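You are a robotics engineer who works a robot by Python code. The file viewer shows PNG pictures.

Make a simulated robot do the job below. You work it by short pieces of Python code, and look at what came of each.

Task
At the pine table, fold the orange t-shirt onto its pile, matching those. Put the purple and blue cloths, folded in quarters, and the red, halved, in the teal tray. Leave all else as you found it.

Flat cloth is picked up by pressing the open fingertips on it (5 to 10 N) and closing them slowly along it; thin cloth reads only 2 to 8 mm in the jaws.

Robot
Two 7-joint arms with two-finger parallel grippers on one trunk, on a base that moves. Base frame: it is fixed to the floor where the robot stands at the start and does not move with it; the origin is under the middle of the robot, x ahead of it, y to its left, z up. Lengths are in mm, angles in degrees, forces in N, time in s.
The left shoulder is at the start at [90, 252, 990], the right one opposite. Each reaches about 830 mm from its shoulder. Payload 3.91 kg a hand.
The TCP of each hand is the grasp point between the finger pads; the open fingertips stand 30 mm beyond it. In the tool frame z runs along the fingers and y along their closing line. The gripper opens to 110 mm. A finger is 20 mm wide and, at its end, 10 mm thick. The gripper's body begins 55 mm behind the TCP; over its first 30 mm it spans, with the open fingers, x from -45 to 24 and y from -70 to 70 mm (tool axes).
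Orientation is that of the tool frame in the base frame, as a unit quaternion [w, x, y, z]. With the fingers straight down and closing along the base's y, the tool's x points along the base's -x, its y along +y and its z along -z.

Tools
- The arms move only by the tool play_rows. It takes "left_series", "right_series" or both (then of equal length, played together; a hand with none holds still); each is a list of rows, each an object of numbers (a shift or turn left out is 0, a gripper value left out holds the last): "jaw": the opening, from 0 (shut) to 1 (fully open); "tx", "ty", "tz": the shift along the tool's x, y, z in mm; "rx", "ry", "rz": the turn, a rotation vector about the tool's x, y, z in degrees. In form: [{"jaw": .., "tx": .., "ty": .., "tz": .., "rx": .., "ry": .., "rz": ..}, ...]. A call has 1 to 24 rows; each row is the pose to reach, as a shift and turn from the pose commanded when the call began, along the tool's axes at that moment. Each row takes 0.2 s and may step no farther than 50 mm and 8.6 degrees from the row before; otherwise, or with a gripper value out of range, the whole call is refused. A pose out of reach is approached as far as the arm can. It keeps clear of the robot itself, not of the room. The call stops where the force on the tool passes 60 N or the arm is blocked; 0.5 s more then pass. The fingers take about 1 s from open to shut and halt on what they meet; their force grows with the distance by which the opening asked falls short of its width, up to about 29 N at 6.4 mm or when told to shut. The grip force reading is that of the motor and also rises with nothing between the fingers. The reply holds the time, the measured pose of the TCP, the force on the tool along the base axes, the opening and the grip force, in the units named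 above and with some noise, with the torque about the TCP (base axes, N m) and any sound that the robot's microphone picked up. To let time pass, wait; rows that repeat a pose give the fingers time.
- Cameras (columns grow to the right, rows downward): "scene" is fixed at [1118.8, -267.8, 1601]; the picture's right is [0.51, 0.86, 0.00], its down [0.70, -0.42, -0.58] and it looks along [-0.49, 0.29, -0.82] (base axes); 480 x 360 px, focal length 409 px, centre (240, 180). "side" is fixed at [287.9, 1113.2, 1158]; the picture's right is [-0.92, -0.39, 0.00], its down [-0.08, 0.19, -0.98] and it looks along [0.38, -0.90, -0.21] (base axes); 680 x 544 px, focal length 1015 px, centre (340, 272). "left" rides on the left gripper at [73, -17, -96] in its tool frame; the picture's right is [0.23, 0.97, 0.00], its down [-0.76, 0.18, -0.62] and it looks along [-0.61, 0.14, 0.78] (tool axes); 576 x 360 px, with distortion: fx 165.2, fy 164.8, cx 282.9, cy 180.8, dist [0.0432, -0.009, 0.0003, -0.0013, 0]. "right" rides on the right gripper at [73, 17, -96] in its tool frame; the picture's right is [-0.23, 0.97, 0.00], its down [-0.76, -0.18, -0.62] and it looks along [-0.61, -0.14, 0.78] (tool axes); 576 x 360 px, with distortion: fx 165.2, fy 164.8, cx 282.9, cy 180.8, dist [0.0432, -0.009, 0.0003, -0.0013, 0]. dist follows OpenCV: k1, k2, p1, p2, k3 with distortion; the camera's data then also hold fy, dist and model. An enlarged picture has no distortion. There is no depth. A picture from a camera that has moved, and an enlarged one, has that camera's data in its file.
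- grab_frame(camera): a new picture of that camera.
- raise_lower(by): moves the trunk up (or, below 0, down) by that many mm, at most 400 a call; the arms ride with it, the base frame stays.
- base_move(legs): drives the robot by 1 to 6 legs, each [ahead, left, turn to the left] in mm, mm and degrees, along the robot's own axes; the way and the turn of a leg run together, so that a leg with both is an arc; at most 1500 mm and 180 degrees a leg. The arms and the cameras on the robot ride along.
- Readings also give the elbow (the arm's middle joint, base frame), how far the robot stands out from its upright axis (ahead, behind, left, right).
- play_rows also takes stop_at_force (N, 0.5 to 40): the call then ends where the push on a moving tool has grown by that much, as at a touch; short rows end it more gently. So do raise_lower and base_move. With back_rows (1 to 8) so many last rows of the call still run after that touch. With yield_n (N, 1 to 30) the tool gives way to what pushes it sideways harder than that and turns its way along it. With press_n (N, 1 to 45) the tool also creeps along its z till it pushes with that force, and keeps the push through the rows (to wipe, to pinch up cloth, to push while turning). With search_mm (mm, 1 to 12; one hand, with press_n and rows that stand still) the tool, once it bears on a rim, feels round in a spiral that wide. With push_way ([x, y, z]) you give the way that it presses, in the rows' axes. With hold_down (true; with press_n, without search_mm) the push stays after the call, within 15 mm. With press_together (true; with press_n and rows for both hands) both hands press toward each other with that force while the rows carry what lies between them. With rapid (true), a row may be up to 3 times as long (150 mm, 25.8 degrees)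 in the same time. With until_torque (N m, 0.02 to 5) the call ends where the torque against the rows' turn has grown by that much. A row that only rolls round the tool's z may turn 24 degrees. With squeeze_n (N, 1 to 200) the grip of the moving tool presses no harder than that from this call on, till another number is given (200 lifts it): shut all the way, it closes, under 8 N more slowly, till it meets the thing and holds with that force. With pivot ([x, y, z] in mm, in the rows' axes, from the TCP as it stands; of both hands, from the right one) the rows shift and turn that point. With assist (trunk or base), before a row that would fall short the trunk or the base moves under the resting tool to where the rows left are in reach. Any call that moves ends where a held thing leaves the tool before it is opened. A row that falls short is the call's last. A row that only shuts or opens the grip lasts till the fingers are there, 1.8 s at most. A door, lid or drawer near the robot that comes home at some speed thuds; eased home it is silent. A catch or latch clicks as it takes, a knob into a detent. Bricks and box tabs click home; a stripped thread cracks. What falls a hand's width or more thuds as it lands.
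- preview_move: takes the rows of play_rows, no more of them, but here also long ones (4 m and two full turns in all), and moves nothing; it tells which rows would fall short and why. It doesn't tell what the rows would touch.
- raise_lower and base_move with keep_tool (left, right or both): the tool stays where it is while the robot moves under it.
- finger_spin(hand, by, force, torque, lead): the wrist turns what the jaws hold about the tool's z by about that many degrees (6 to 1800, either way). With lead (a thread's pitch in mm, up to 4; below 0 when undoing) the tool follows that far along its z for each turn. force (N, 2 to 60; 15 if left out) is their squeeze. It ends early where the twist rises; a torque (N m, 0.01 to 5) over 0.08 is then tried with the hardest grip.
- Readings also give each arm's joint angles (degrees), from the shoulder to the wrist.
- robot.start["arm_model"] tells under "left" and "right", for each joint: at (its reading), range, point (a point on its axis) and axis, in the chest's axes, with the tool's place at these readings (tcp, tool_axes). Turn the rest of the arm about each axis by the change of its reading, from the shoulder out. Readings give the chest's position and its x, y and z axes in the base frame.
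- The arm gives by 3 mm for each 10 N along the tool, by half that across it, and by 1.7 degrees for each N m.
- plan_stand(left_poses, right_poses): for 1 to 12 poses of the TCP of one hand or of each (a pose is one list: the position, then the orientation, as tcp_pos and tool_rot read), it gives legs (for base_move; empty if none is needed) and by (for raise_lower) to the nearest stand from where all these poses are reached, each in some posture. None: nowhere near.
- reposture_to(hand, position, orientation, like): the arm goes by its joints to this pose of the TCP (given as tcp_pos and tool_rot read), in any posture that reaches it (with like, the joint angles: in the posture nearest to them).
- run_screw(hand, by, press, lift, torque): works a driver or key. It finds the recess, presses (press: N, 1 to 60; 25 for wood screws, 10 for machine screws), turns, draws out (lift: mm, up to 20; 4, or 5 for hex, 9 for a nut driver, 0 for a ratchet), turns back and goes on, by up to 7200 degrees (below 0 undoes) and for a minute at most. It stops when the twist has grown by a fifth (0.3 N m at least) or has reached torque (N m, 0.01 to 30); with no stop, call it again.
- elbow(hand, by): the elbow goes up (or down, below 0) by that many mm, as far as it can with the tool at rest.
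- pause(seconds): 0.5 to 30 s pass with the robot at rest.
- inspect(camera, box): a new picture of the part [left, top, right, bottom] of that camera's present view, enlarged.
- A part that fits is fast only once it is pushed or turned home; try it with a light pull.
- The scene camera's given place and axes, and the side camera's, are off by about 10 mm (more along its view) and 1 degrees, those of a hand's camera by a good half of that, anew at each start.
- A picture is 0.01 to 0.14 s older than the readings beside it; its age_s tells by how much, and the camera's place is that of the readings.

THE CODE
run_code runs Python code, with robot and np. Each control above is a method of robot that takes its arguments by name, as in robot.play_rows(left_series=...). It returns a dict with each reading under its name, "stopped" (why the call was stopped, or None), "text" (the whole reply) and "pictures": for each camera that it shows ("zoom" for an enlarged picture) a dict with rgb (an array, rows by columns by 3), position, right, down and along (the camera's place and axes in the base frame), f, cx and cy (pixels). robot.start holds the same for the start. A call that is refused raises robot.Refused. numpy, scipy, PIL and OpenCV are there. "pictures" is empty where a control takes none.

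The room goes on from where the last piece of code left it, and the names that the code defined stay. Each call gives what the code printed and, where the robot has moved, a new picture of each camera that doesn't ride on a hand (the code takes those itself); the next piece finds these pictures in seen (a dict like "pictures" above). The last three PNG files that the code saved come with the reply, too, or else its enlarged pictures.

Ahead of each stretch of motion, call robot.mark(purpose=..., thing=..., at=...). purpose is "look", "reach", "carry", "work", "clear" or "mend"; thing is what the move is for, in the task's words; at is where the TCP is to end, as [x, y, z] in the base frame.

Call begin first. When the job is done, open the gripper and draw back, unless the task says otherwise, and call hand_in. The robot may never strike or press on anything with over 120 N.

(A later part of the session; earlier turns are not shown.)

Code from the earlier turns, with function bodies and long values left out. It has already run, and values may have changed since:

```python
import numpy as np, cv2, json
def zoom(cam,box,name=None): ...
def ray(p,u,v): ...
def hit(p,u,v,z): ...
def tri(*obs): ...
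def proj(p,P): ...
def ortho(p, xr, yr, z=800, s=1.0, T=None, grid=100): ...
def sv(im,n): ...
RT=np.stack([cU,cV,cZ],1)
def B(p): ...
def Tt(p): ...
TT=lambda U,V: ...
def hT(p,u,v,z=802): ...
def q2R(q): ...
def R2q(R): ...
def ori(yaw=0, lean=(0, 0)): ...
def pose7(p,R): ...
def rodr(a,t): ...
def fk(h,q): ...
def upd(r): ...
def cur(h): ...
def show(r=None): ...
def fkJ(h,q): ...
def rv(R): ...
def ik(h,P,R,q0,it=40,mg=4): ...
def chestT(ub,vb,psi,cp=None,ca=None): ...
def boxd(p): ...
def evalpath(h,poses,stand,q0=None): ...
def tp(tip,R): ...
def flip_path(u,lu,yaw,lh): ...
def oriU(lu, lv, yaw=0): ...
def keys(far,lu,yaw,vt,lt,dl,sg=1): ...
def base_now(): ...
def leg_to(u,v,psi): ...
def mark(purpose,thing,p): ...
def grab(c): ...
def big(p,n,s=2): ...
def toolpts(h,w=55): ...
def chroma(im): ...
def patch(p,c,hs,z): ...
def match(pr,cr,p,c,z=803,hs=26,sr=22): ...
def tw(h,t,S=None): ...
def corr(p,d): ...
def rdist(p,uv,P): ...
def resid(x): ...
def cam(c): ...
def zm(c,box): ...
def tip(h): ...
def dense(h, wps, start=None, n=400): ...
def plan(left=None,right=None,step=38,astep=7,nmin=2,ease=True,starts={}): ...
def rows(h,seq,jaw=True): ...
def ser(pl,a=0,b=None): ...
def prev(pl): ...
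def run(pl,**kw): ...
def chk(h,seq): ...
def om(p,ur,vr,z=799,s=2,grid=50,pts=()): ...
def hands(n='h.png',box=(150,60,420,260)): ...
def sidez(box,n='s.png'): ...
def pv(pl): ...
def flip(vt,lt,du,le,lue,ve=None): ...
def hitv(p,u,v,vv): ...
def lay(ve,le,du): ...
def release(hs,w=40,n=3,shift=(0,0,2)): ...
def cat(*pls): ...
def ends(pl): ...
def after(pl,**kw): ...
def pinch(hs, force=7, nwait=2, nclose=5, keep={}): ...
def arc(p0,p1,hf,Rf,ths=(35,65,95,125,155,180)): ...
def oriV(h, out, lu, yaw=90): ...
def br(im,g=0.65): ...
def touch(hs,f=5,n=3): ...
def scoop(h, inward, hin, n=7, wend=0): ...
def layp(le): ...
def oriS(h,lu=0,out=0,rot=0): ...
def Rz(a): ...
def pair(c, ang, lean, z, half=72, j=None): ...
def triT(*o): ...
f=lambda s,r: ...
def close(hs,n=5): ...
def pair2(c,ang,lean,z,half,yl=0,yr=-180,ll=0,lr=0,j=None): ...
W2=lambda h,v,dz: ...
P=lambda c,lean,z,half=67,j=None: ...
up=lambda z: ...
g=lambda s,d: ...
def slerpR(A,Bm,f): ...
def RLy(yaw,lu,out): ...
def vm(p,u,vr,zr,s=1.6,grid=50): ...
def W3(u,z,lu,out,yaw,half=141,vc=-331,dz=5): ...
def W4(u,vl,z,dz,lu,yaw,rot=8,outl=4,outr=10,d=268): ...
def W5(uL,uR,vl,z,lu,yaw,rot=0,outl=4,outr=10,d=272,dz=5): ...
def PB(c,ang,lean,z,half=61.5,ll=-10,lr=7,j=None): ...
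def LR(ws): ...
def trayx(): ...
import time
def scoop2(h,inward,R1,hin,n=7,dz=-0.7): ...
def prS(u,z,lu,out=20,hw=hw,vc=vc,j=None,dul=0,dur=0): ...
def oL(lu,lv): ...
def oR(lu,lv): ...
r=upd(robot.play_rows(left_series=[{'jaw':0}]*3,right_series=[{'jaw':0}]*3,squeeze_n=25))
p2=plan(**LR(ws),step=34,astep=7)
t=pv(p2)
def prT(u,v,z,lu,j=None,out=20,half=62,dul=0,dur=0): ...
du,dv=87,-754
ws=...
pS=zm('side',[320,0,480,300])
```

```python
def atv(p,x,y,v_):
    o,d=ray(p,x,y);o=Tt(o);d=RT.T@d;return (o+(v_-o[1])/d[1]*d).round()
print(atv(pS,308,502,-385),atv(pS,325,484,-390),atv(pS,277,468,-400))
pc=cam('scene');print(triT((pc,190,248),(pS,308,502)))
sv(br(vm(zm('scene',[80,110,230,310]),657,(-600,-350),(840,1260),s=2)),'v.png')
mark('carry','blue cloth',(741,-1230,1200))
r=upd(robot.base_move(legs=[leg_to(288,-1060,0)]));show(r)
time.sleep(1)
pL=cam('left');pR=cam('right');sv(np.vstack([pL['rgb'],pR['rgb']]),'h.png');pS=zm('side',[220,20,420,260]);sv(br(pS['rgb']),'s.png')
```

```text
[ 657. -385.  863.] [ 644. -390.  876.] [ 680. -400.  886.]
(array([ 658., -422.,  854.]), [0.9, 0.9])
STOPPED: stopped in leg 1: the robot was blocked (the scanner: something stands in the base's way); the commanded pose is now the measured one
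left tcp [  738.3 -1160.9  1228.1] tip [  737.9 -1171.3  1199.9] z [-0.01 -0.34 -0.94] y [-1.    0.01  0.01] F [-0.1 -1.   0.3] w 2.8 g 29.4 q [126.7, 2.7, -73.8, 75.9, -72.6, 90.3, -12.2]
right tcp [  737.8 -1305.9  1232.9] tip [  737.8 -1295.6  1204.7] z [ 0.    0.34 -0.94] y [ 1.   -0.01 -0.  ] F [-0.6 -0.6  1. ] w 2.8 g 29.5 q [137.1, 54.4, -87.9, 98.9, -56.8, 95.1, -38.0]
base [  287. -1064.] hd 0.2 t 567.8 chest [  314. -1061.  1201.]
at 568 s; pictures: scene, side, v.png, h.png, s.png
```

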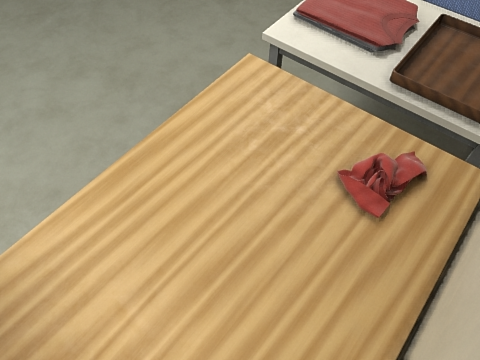

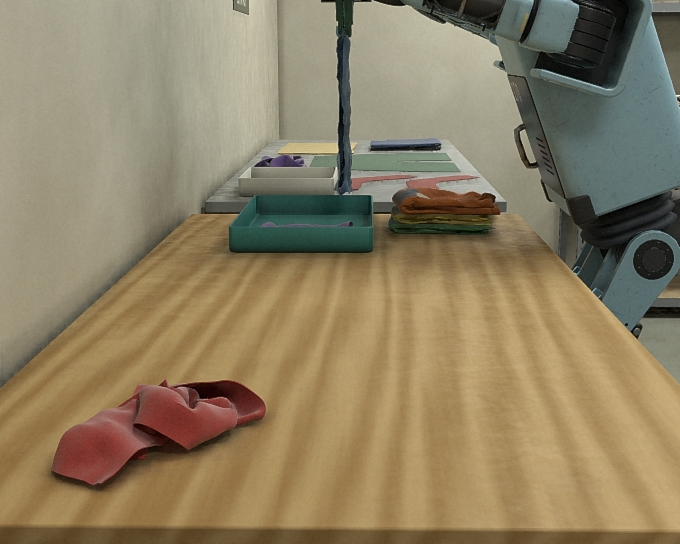

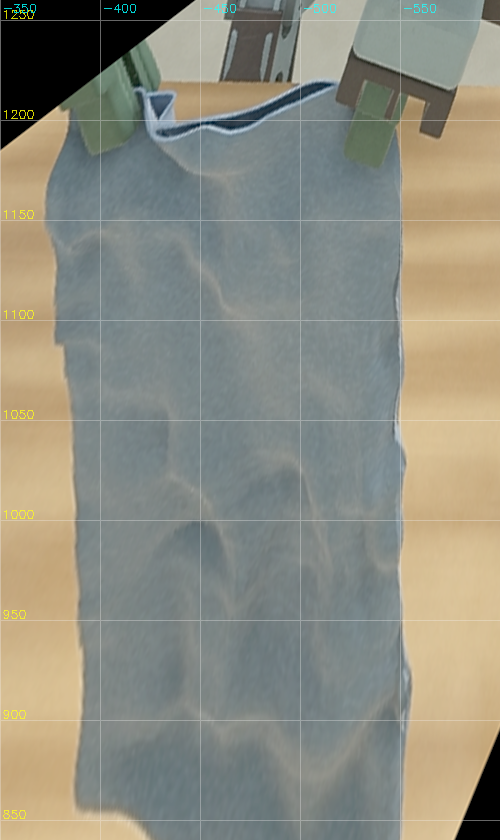

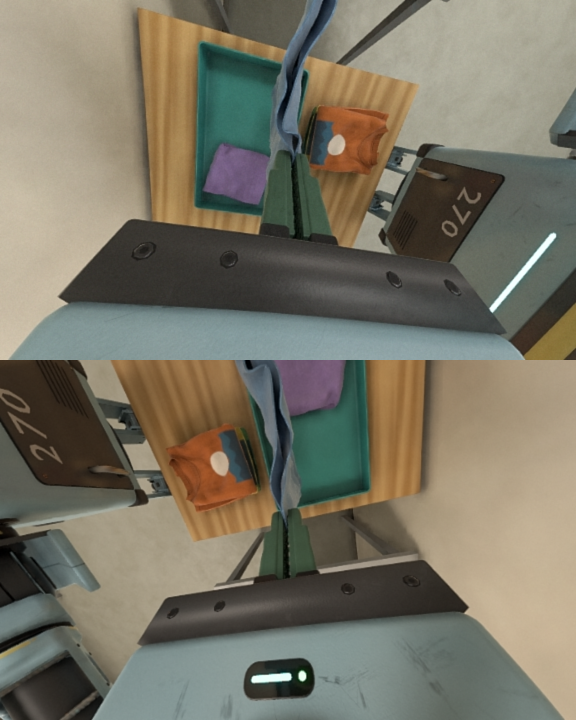

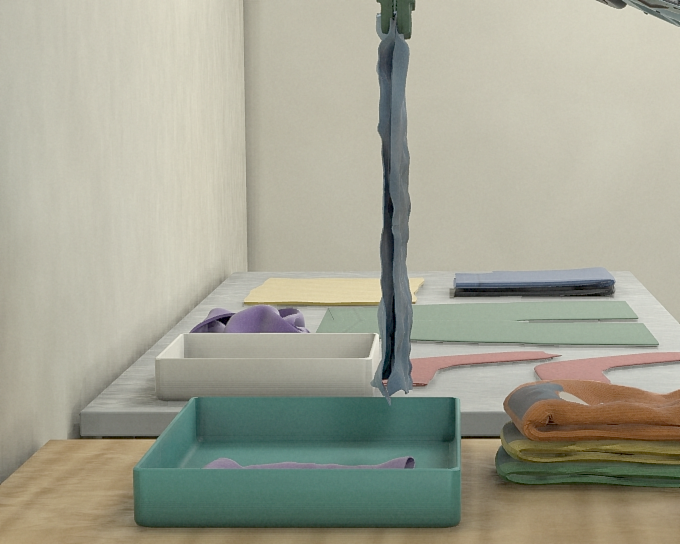

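```python
pR=zm('right',[230,0,400,160]);pL=zm('left',[180,25,330,225])
sv(np.hstack([br(om(pR,(640,980),(-1380,-1040),z=805,s=2)),br(om(pL,(640,980),(-1380,-1040),z=803,s=2))]),'o.png')
sv(np.hstack([br(om(pR,(640,980),(-1380,-1040),z=852,s=2)),br(om(pL,(640,980),(-1380,-1040),z=850,s=2))]),'o2.png')
```

```text
at 568 s; pictures: o.png, o2.png
```

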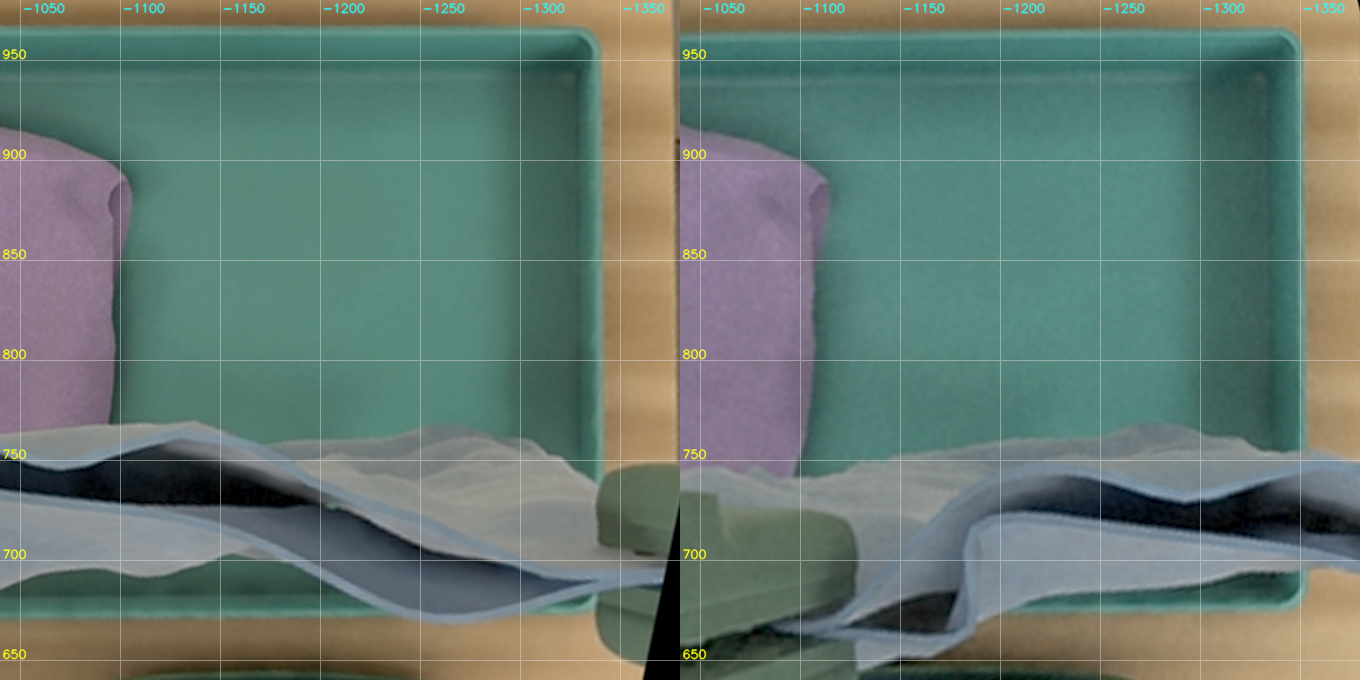

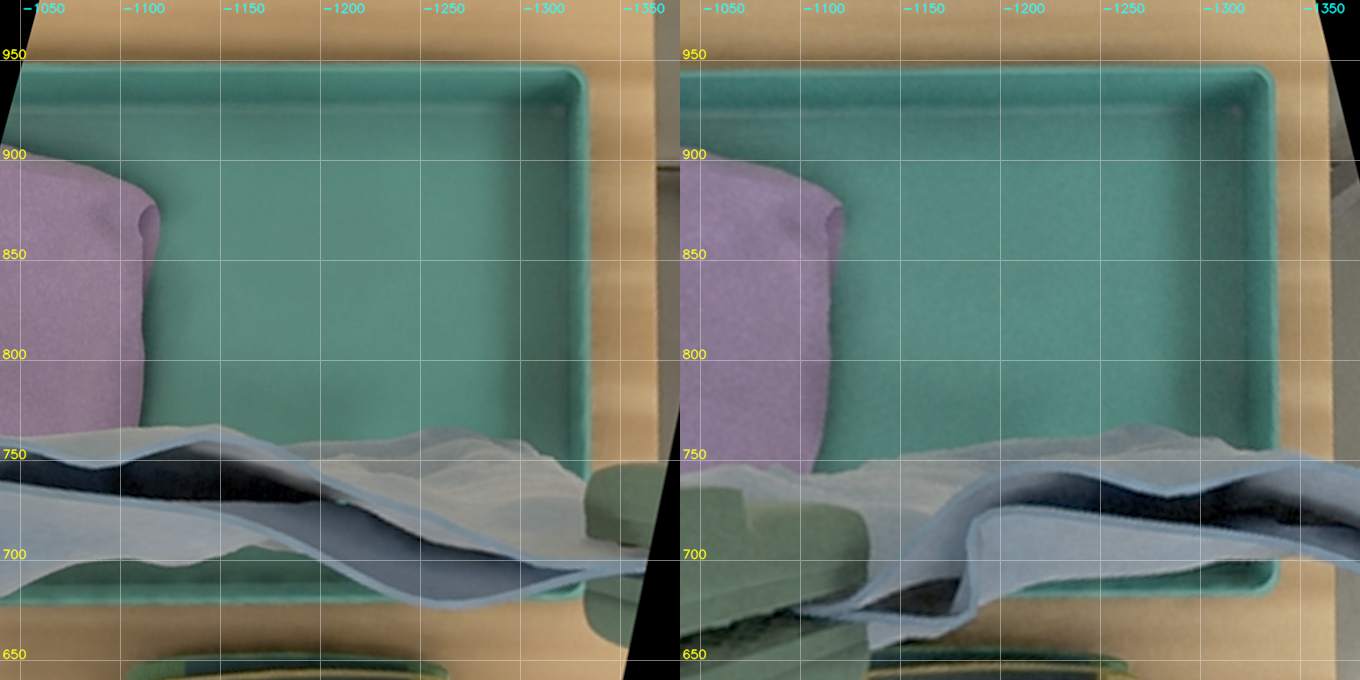

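```python
vT=-1225
ws=[prT(716,vT,1175,2),prT(710,vT,1145,3),prT(733,vT,1127,6),prT(776,vT,1105,11),prT(842,vT,1071,17),prT(900,vT,1031,22),prT(924,vT,990,24),prT(928,vT,968,24)]
pl=plan(**LR(ws),step=19)
t=pv(pl);print(t)
if 'every row' in t[1]:
    mark('work','blue cloth',(928,vT,968))
    run(pl);show()
    pL=cam('left');pR=cam('right');sv(cv2.resize(np.vstack([br(pL['rgb'][:240,100:500]),br(pR['rgb'][:240,60:460])]),None,fx=2,fy=2,interpolation=cv2.INTER_CUBIC),'h.png');pS=zm('side',[230,110,400,260]);sv(br(pS['rgb']),'s.png')
    sv(np.hstack([br(om(pR,(640,980),(-1380,-1040),z=810,s=2)),br(om(pL,(640,980),(-1380,-1040),z=806,s=2))]),'o.png')
```

```text
(20, 'every row is in reach')
left tcp [  917.  -1152.3   993.8] tip [  928.4 -1162.6   968. ] z [ 0.38 -0.34 -0.86] y [-0.91  0.   -0.41] F [ 0.2 -1.1  0.5] w 2.8 g 28.6 q [106.3, 0.1, -90.6, 59.8, -103.6, 58.4, -31.6]
right tcp [  916.3 -1297.2   999. ] tip [  927.7 -1287.1   973.2] z [ 0.38  0.34 -0.86] y [0.91 0.   0.4 ] F [-0.9 -0.6  1.1] w 2.8 g 29.7 q [110.3, 45.8, -95.8, 84.6, -87.6, 53.7, -56.1]
base [  287. -1064.] hd 0.2 t 572.3 chest [  314. -1062.  1202.]
at 572 s; pictures: scene, side, h.png, s.png, o.png
```

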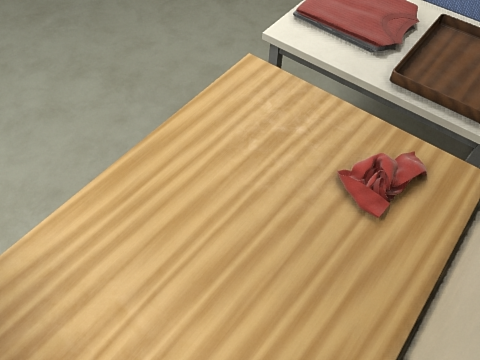

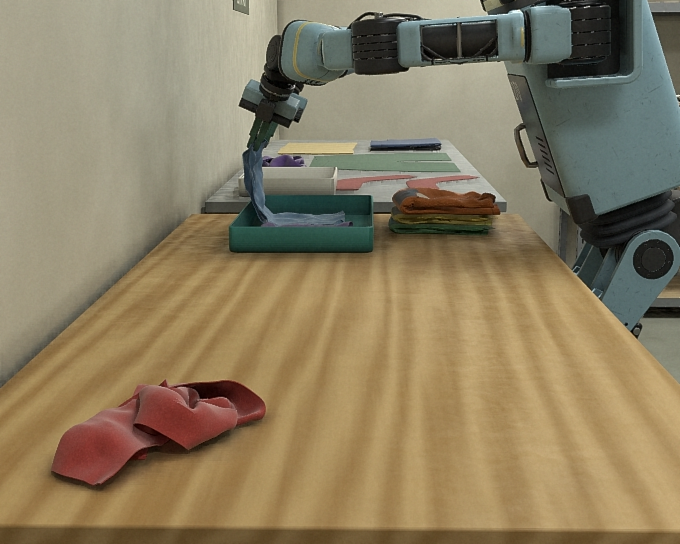

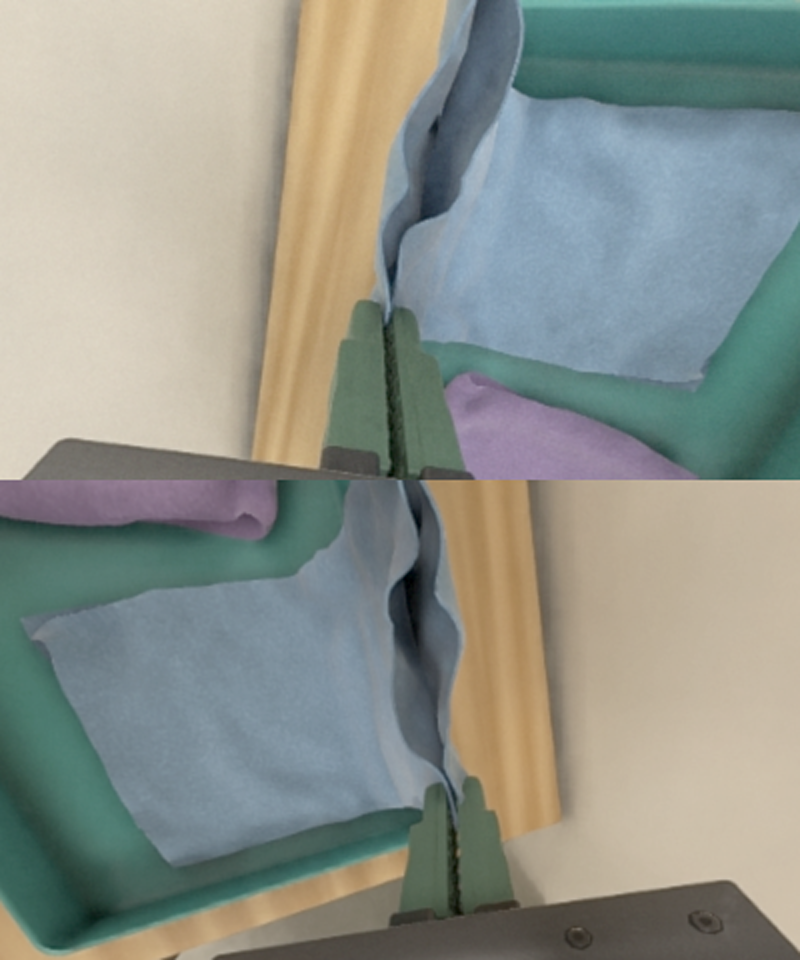

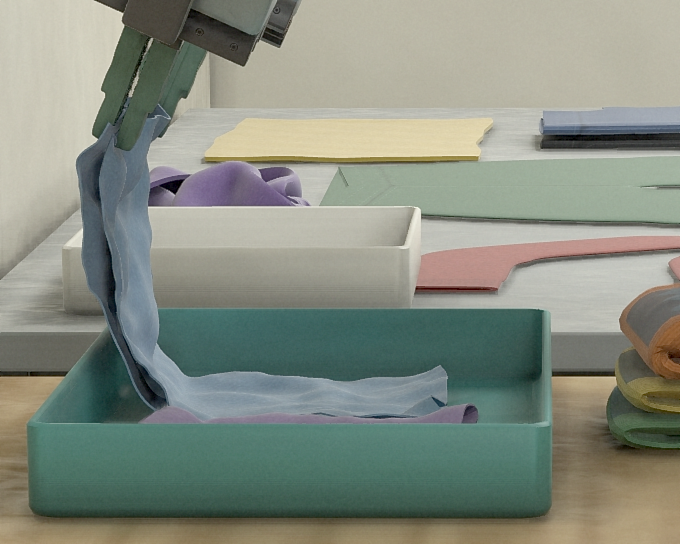

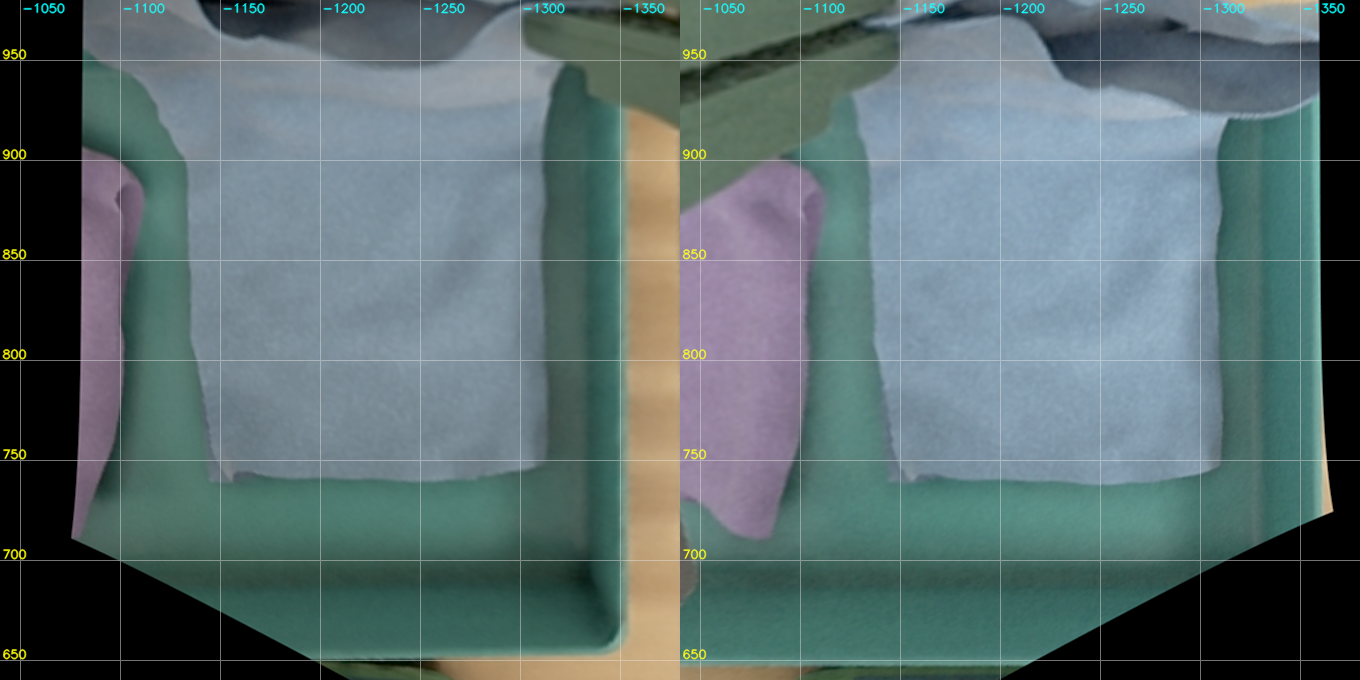

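```python
vT=-1227
ws=[prT(880,vT,950,22),prT(822,vT,923,20),prT(782,vT,880,18),prT(762,vT,842,18)]
pl=plan(**LR(ws),step=24)
t=pv(pl);print(t)
if 'every row' in t[1]:
    mark('work','blue cloth',(757,vT,828))
    run(pl);show()
    pL=cam('left');pR=cam('right');sv(cv2.resize(np.vstack([br(pL['rgb'][:240,100:500]),br(pR['rgb'][:240,60:460])]),None,fx=2,fy=2,interpolation=cv2.INTER_CUBIC),'h.png');pS=zm('side',[230,130,400,260]);sv(br(pS['rgb']),'s.png')
    sv(np.hstack([br(om(pR,(680,960),(-1360,-1080),z=814,s=2.4)),br(om(pL,(680,960),(-1360,-1080),z=810,s=2.4))]),'o.png')
```

```text
(10, 'every row is in reach')
left tcp [  752.5 -1155.9   868.5] tip [  761.3 -1166.1   841.7] z [ 0.29 -0.34 -0.89] y [-0.95 -0.   -0.31] F [-0.  -1.2  0.6] w 2.8 g 29.2 q [96.8, 7.4, -101.6, 92.3, -123.5, 57.6, 2.2]
right tcp [  754.  -1298.4   873.4] tip [  762.7 -1288.2   846.6] z [ 0.29  0.34 -0.89] y [0.95 0.   0.31] F [-0.9 -0.4  0.8] w 2.8 g 28.9 q [100.8, 60.5, -106.1, 114.2, -109.8, 43.6, -33.3]
base [  287. -1064.] hd 0.2 t 574.8 chest [  314. -1062.  1202.]
at 575 s; pictures: scene, side, h.png, s.png, o.png
```

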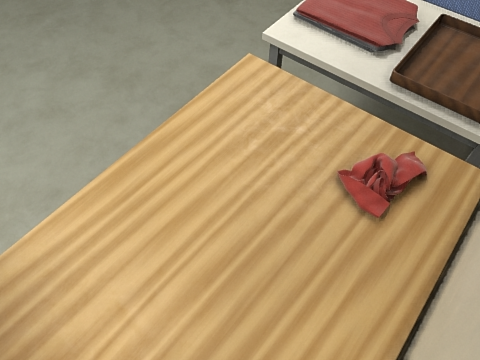

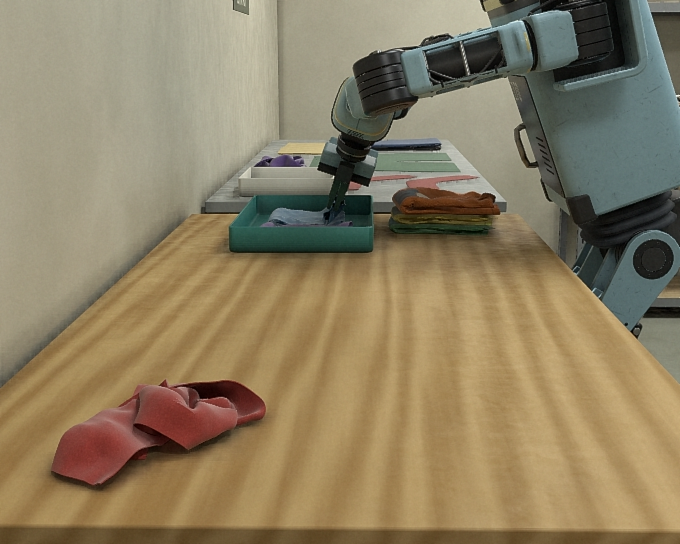

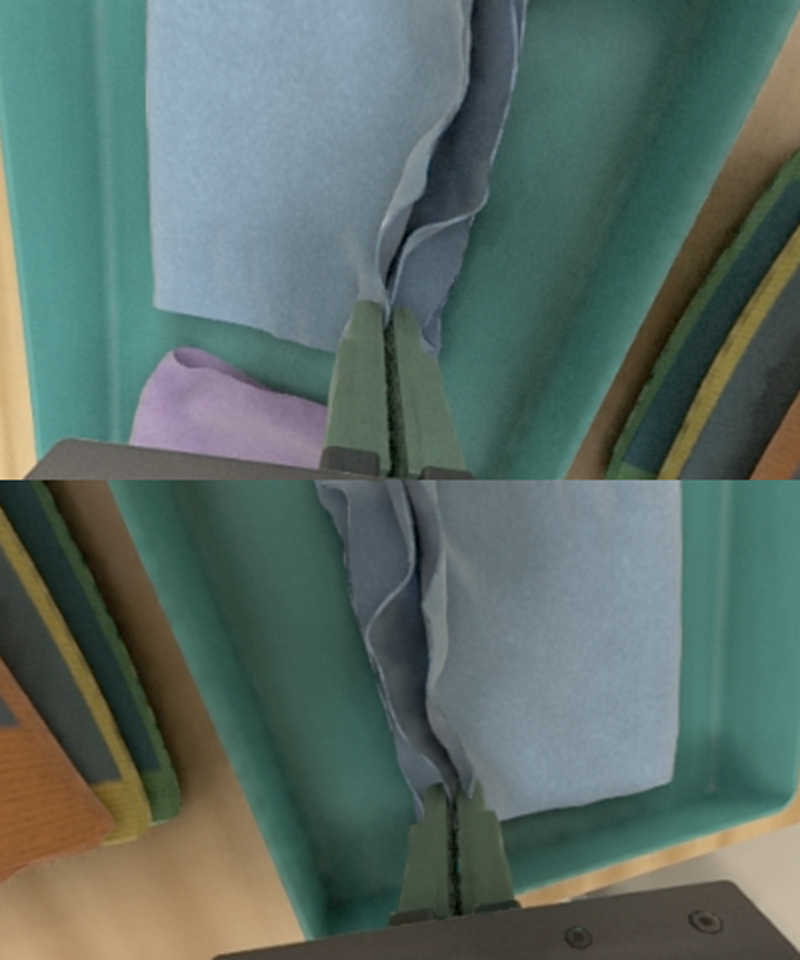

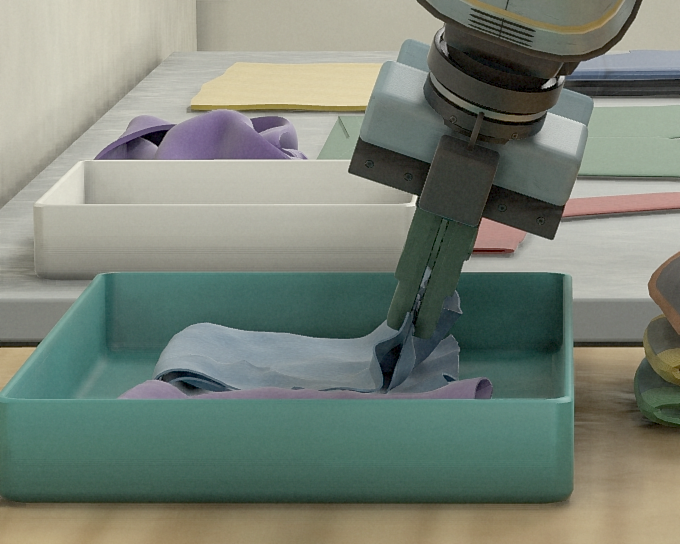

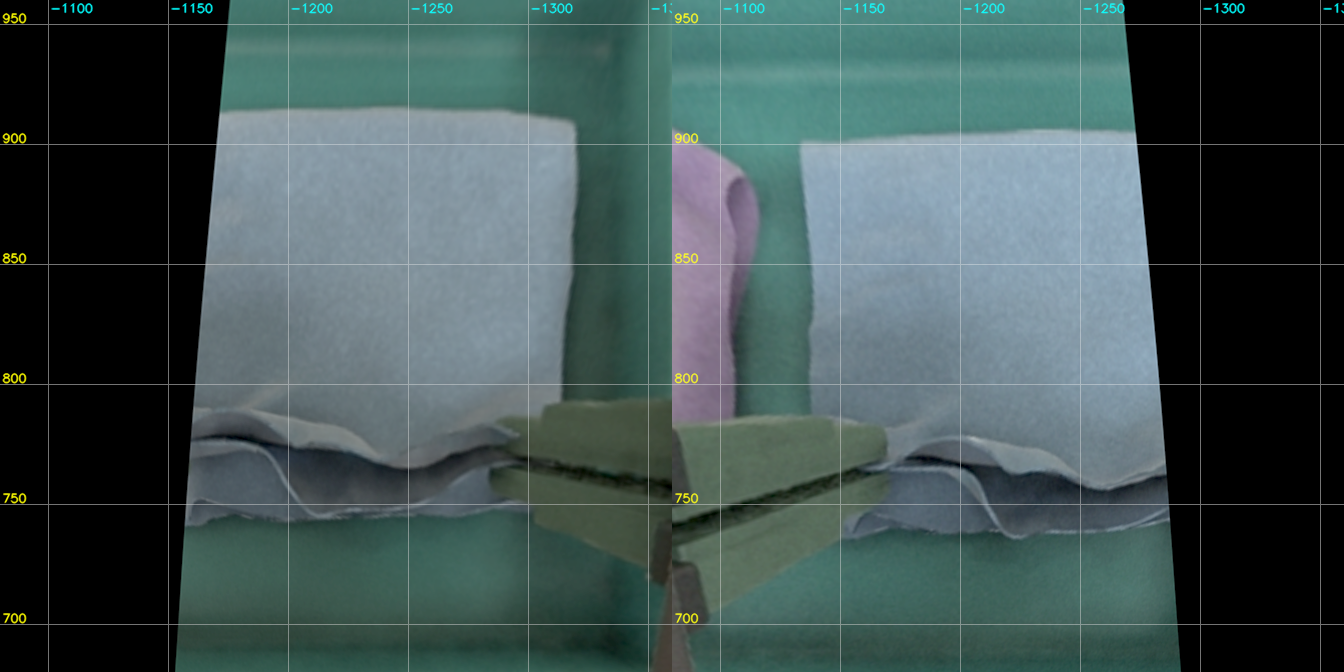

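```python
pl=plan(**LR([prT(760,vT,826,20)]),step=10,ease=False)
pl=after(pl,**LR([prT(758,vT,827,20,j=18)]),nmin=3,ease=False)
pl=after(pl,**LR([prT(732,vT,836,20,j=20,half=63),prT(724,vT,880,16,j=24,half=68),prT(728,vT+10,940,10,j=30,half=80)]),step=22)
t=pv(pl);print(t)
if 'every row' in t[1]:
    mark('clear','blue cloth',(728,vT,940))
    run(pl);show()
    pL=cam('left');pR=cam('right');sv(cv2.resize(np.vstack([br(pL['rgb'][:260,100:500]),br(pR['rgb'][:260,60:460])]),None,fx=2,fy=2,interpolation=cv2.INTER_CUBIC),'h.png');pS=zm('side',[240,170,380,260]);sv(br(pS['rgb']),'s.png')
    sv(np.hstack([br(om(pR,(680,960),(-1360,-1080),z=816,s=2.4)),br(om(pL,(680,960),(-1360,-1080),z=812,s=2.4))]),'o.png');print(trayx())
```

```text
(13, 'every row is in reach')
left tcp [  724.  -1126.9   968.2] tip [  729.  -1137.3   940.5] z [ 0.16 -0.35 -0.92] y [-0.98 -0.   -0.17] F [-0.  -0.9  0.3] w 30.6 g 0.1 q [105.1, 14.5, -93.1, 103.8, -106.1, 66.5, 0.2]
right tcp [  722.  -1307.7   973. ] tip [  727.1 -1297.5   945.3] z [ 0.17  0.34 -0.92] y [ 0.98 -0.01  0.18] F [-0.7 -0.2  0.8] w 29.2 g 0.1 q [111.7, 66.7, -100.3, 121.9, -91.0, 59.8, -36.9]
base [  287. -1064.] hd 0.2 t 578.5 chest [  314. -1062.  1201.]
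(np.int64(231), np.int64(371), np.int64(252), np.int64(371))
at 579 s; pictures: scene, side, h.png, s.png, o.png
```

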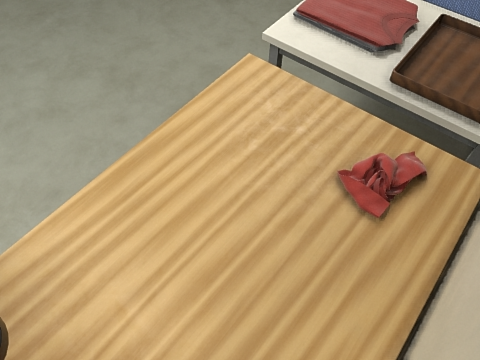

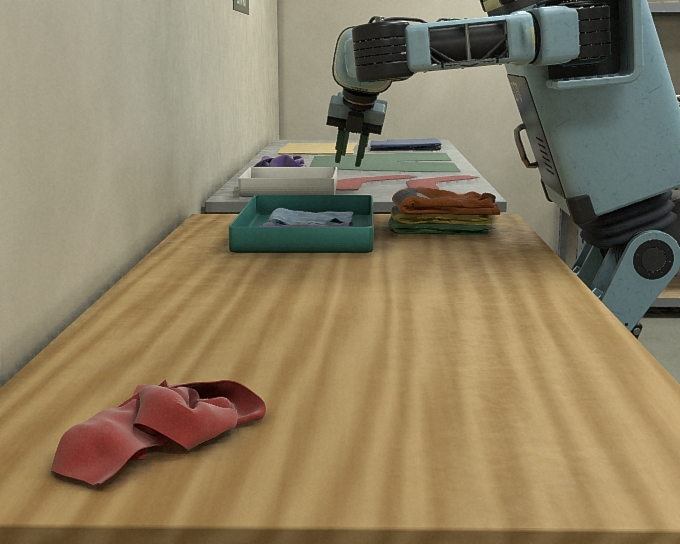

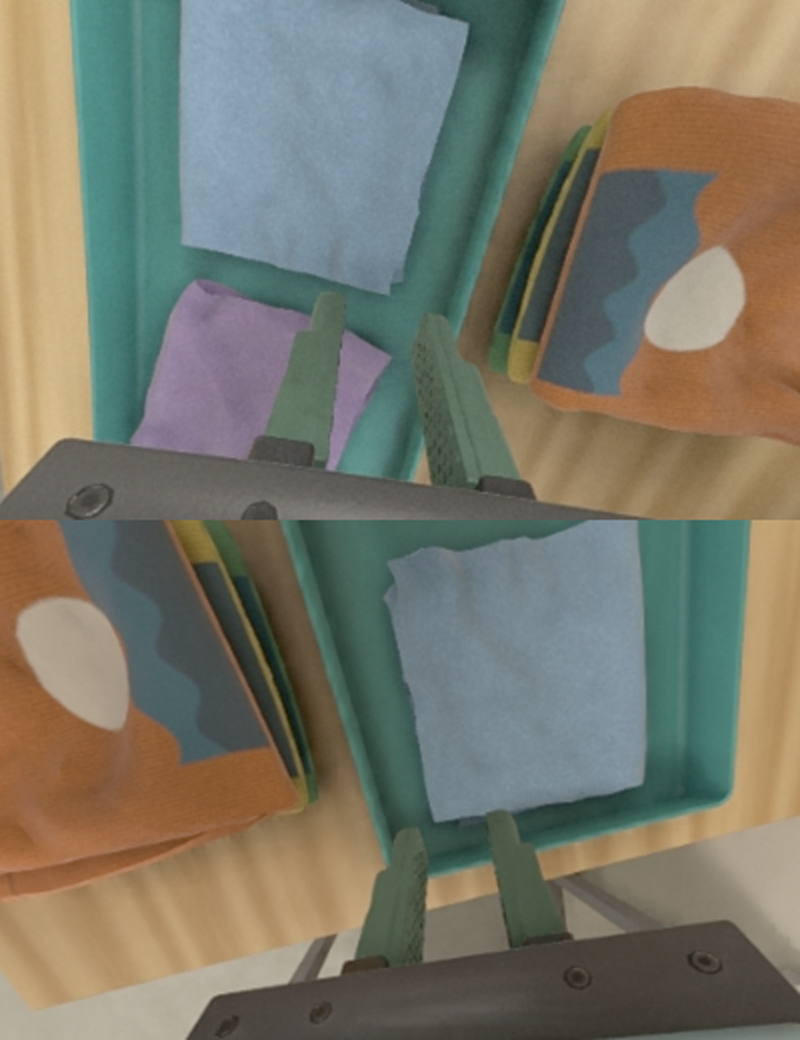

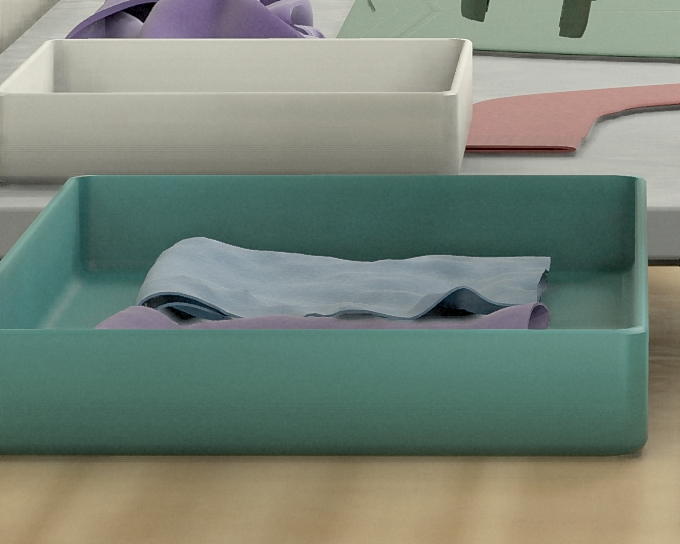

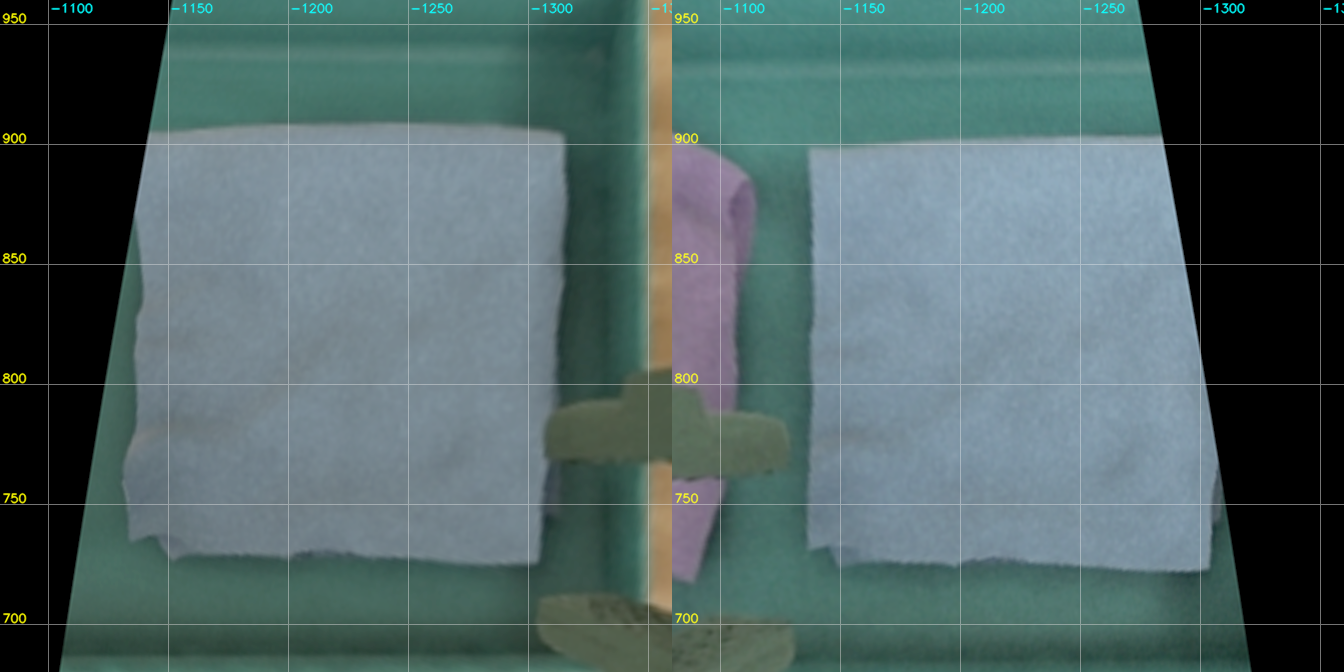

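```python
pc=zm('scene',[325,135,440,230]);pS=zm('side',[40,360,280,500])
sv(cv2.resize(br(pc['rgb']),None,fx=2,fy=2,interpolation=cv2.INTER_CUBIC),'c.png');sv(cv2.resize(br(pS['rgb']),None,fx=1.5,fy=1.5,interpolation=cv2.INTER_CUBIC),'s.png')
sv(br(om(pc,(740,1000),(-130,190),z=803,s=3,grid=20)),'o.png')
```

```text
at 579 s; pictures: c.png, s.png, o.png
```

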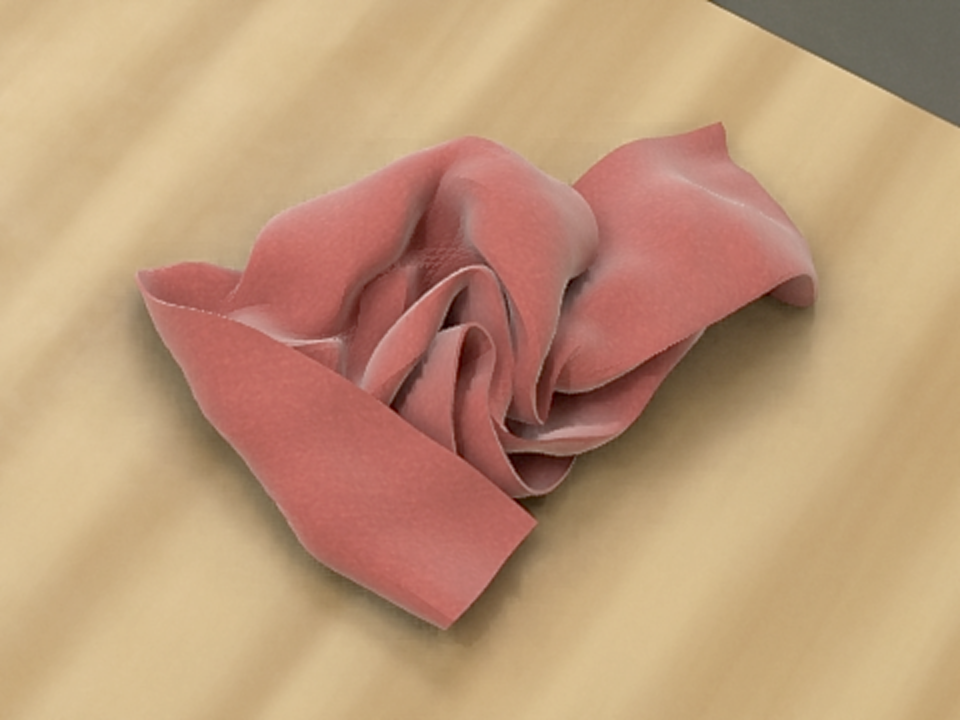

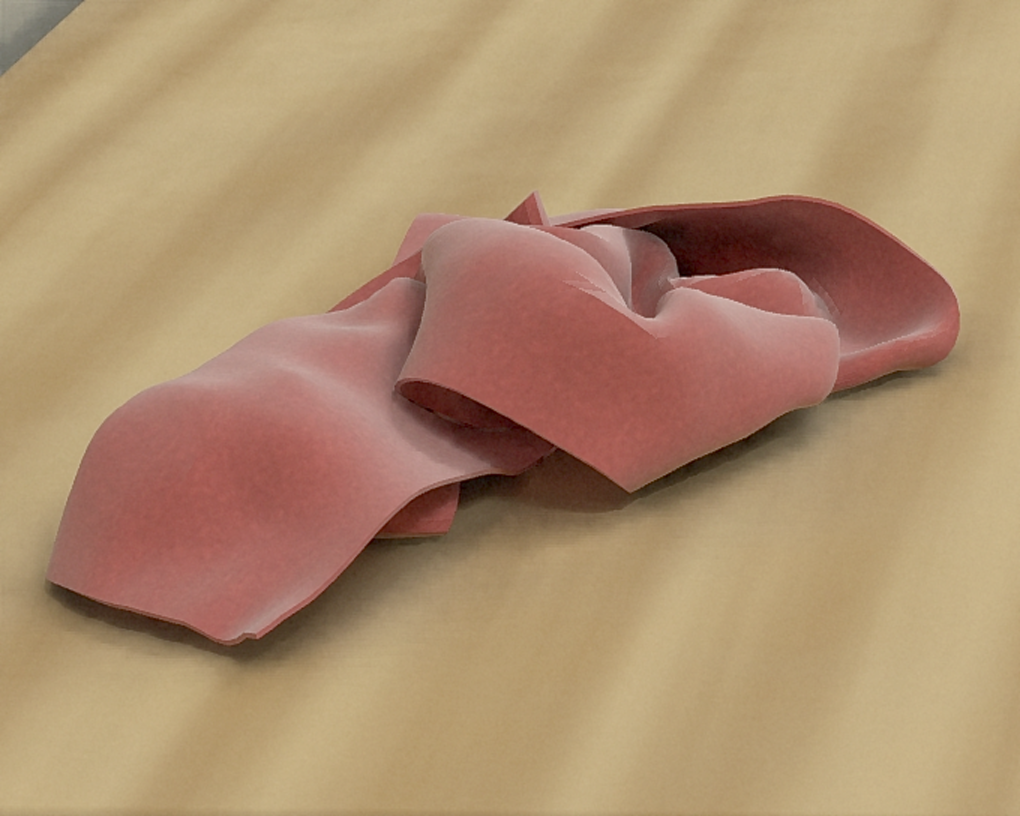

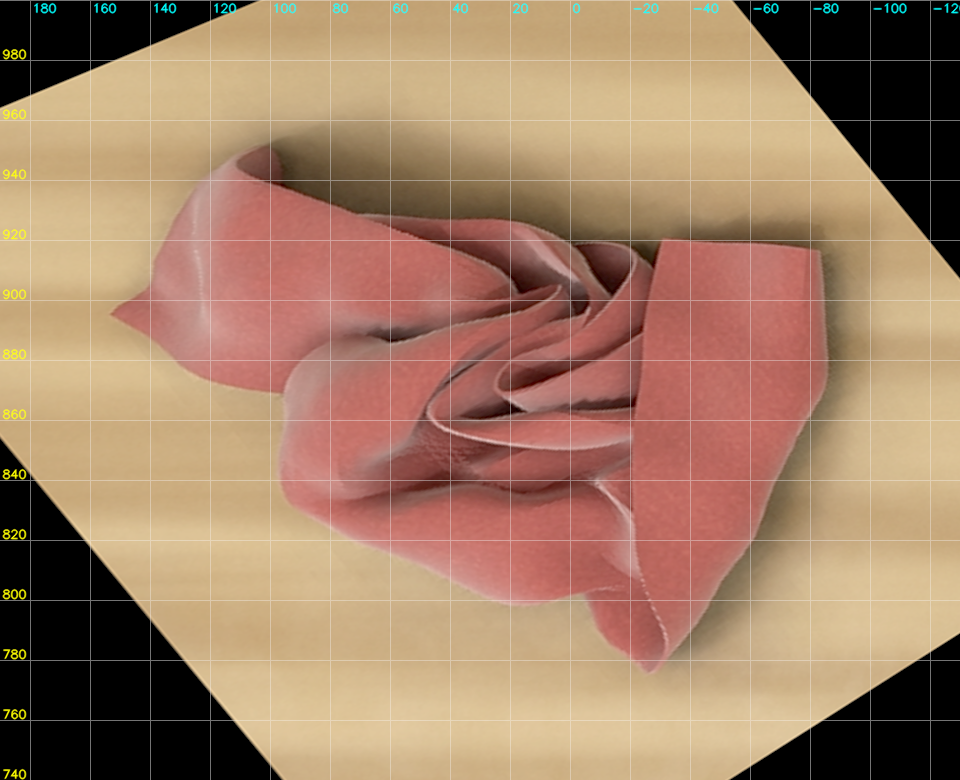

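```python
print(triT((pc,720/2,123/2),(pS,255/1.5,634/1.5)))
mark('reach','red cloth',(899,128,800))
r=upd(robot.base_move(legs=[leg_to(278,-135,0)]));show(r)
```

```text
(array([895., 152., 803.]), [0.4, 0.4])
left tcp [ 713.6 -204.8  968. ] tip [ 718.5 -215.3  940.3] z [ 0.16 -0.35 -0.92] y [-0.98 -0.   -0.17] F [ 0.1 -1.   0.4] w 30.6 g 0.0 q [105.1, 14.5, -93.1, 103.9, -106.2, 66.5, 0.3]
right tcp [ 712.1 -385.5  973.1] tip [ 717.3 -375.3  945.4] z [ 0.17  0.34 -0.92] y [ 0.98 -0.01  0.18] F [-0.8 -0.3  1.3] w 29.2 g 0.1 q [111.7, 66.7, -100.3, 122.0, -91.0, 59.7, -36.9]
base [ 279. -138.] hd 0.3 t 586.8 chest [ 304. -139. 1202.]
at 587 s; pictures: scene, side
```

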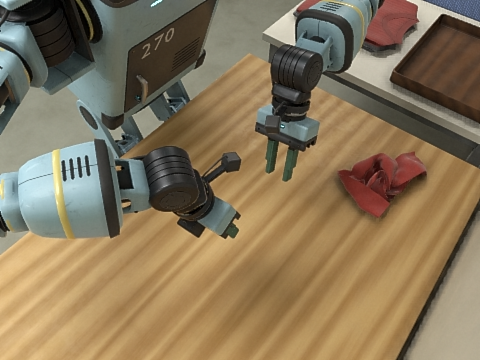

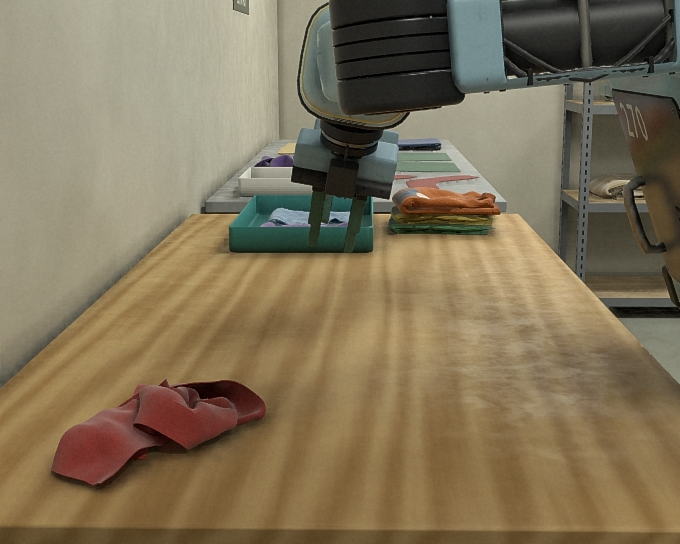

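```python
a=np.radians(276);inw=np.array([np.cos(a),np.sin(a),0]);K=np.array([895,152,0.])
R=ori(6,(5*inw[0],5*inw[1]));c=K+13*inw
pl=plan(left=[((835,20,925),ori(40,(6,-10)),44),(c+[-3,-6,885],ori(10,(1,-5)),50),(c+[0,3,848],R,50)],step=40,astep=8)
t=pv(after(pl,left=[(c+[0,0,798],R,50)]));print(t)
if 'every row' in t[1]:
    run(pl);show()
    pL=zm('left',[170,60,400,230]);pS=zm('side',[30,390,200,510])
    sv(cv2.resize(br(pL['rgb']),None,fx=1.6,fy=1.6,interpolation=cv2.INTER_CUBIC),'l.png');sv(br(pS['rgb']),'s.png');sv(br(om(pL,(820,970),(40,190),z=803,s=4,grid=20,pts=[c+25*inw,c-25*inw])),'o.png')
```

```text
(16, 'every row is in reach')
left tcp [896.1 144.6 877.5] tip [896.2 142.  847.6] z [ 0.   -0.09 -1.  ] y [-0.1   0.99 -0.09] F [-0.  -0.9  0.3] w 50.6 g 0.0 q [100.3, 32.4, -95.0, 58.0, -87.2, 74.2, -149.1]
right tcp [ 712.2 -386.3  973. ] tip [ 717.4 -376.   945.3] z [ 0.17  0.34 -0.92] y [ 0.98 -0.01  0.18] F [-0.5 -0.1  1. ] w 29.2 g 0.1 q [111.9, 66.7, -100.2, 122.1, -90.9, 59.9, -36.9]
base [ 279. -138.] hd 0.3 t 589.8 chest [ 304. -140. 1200.]
at 590 s; pictures: scene, side, l.png, s.png, o.png
```

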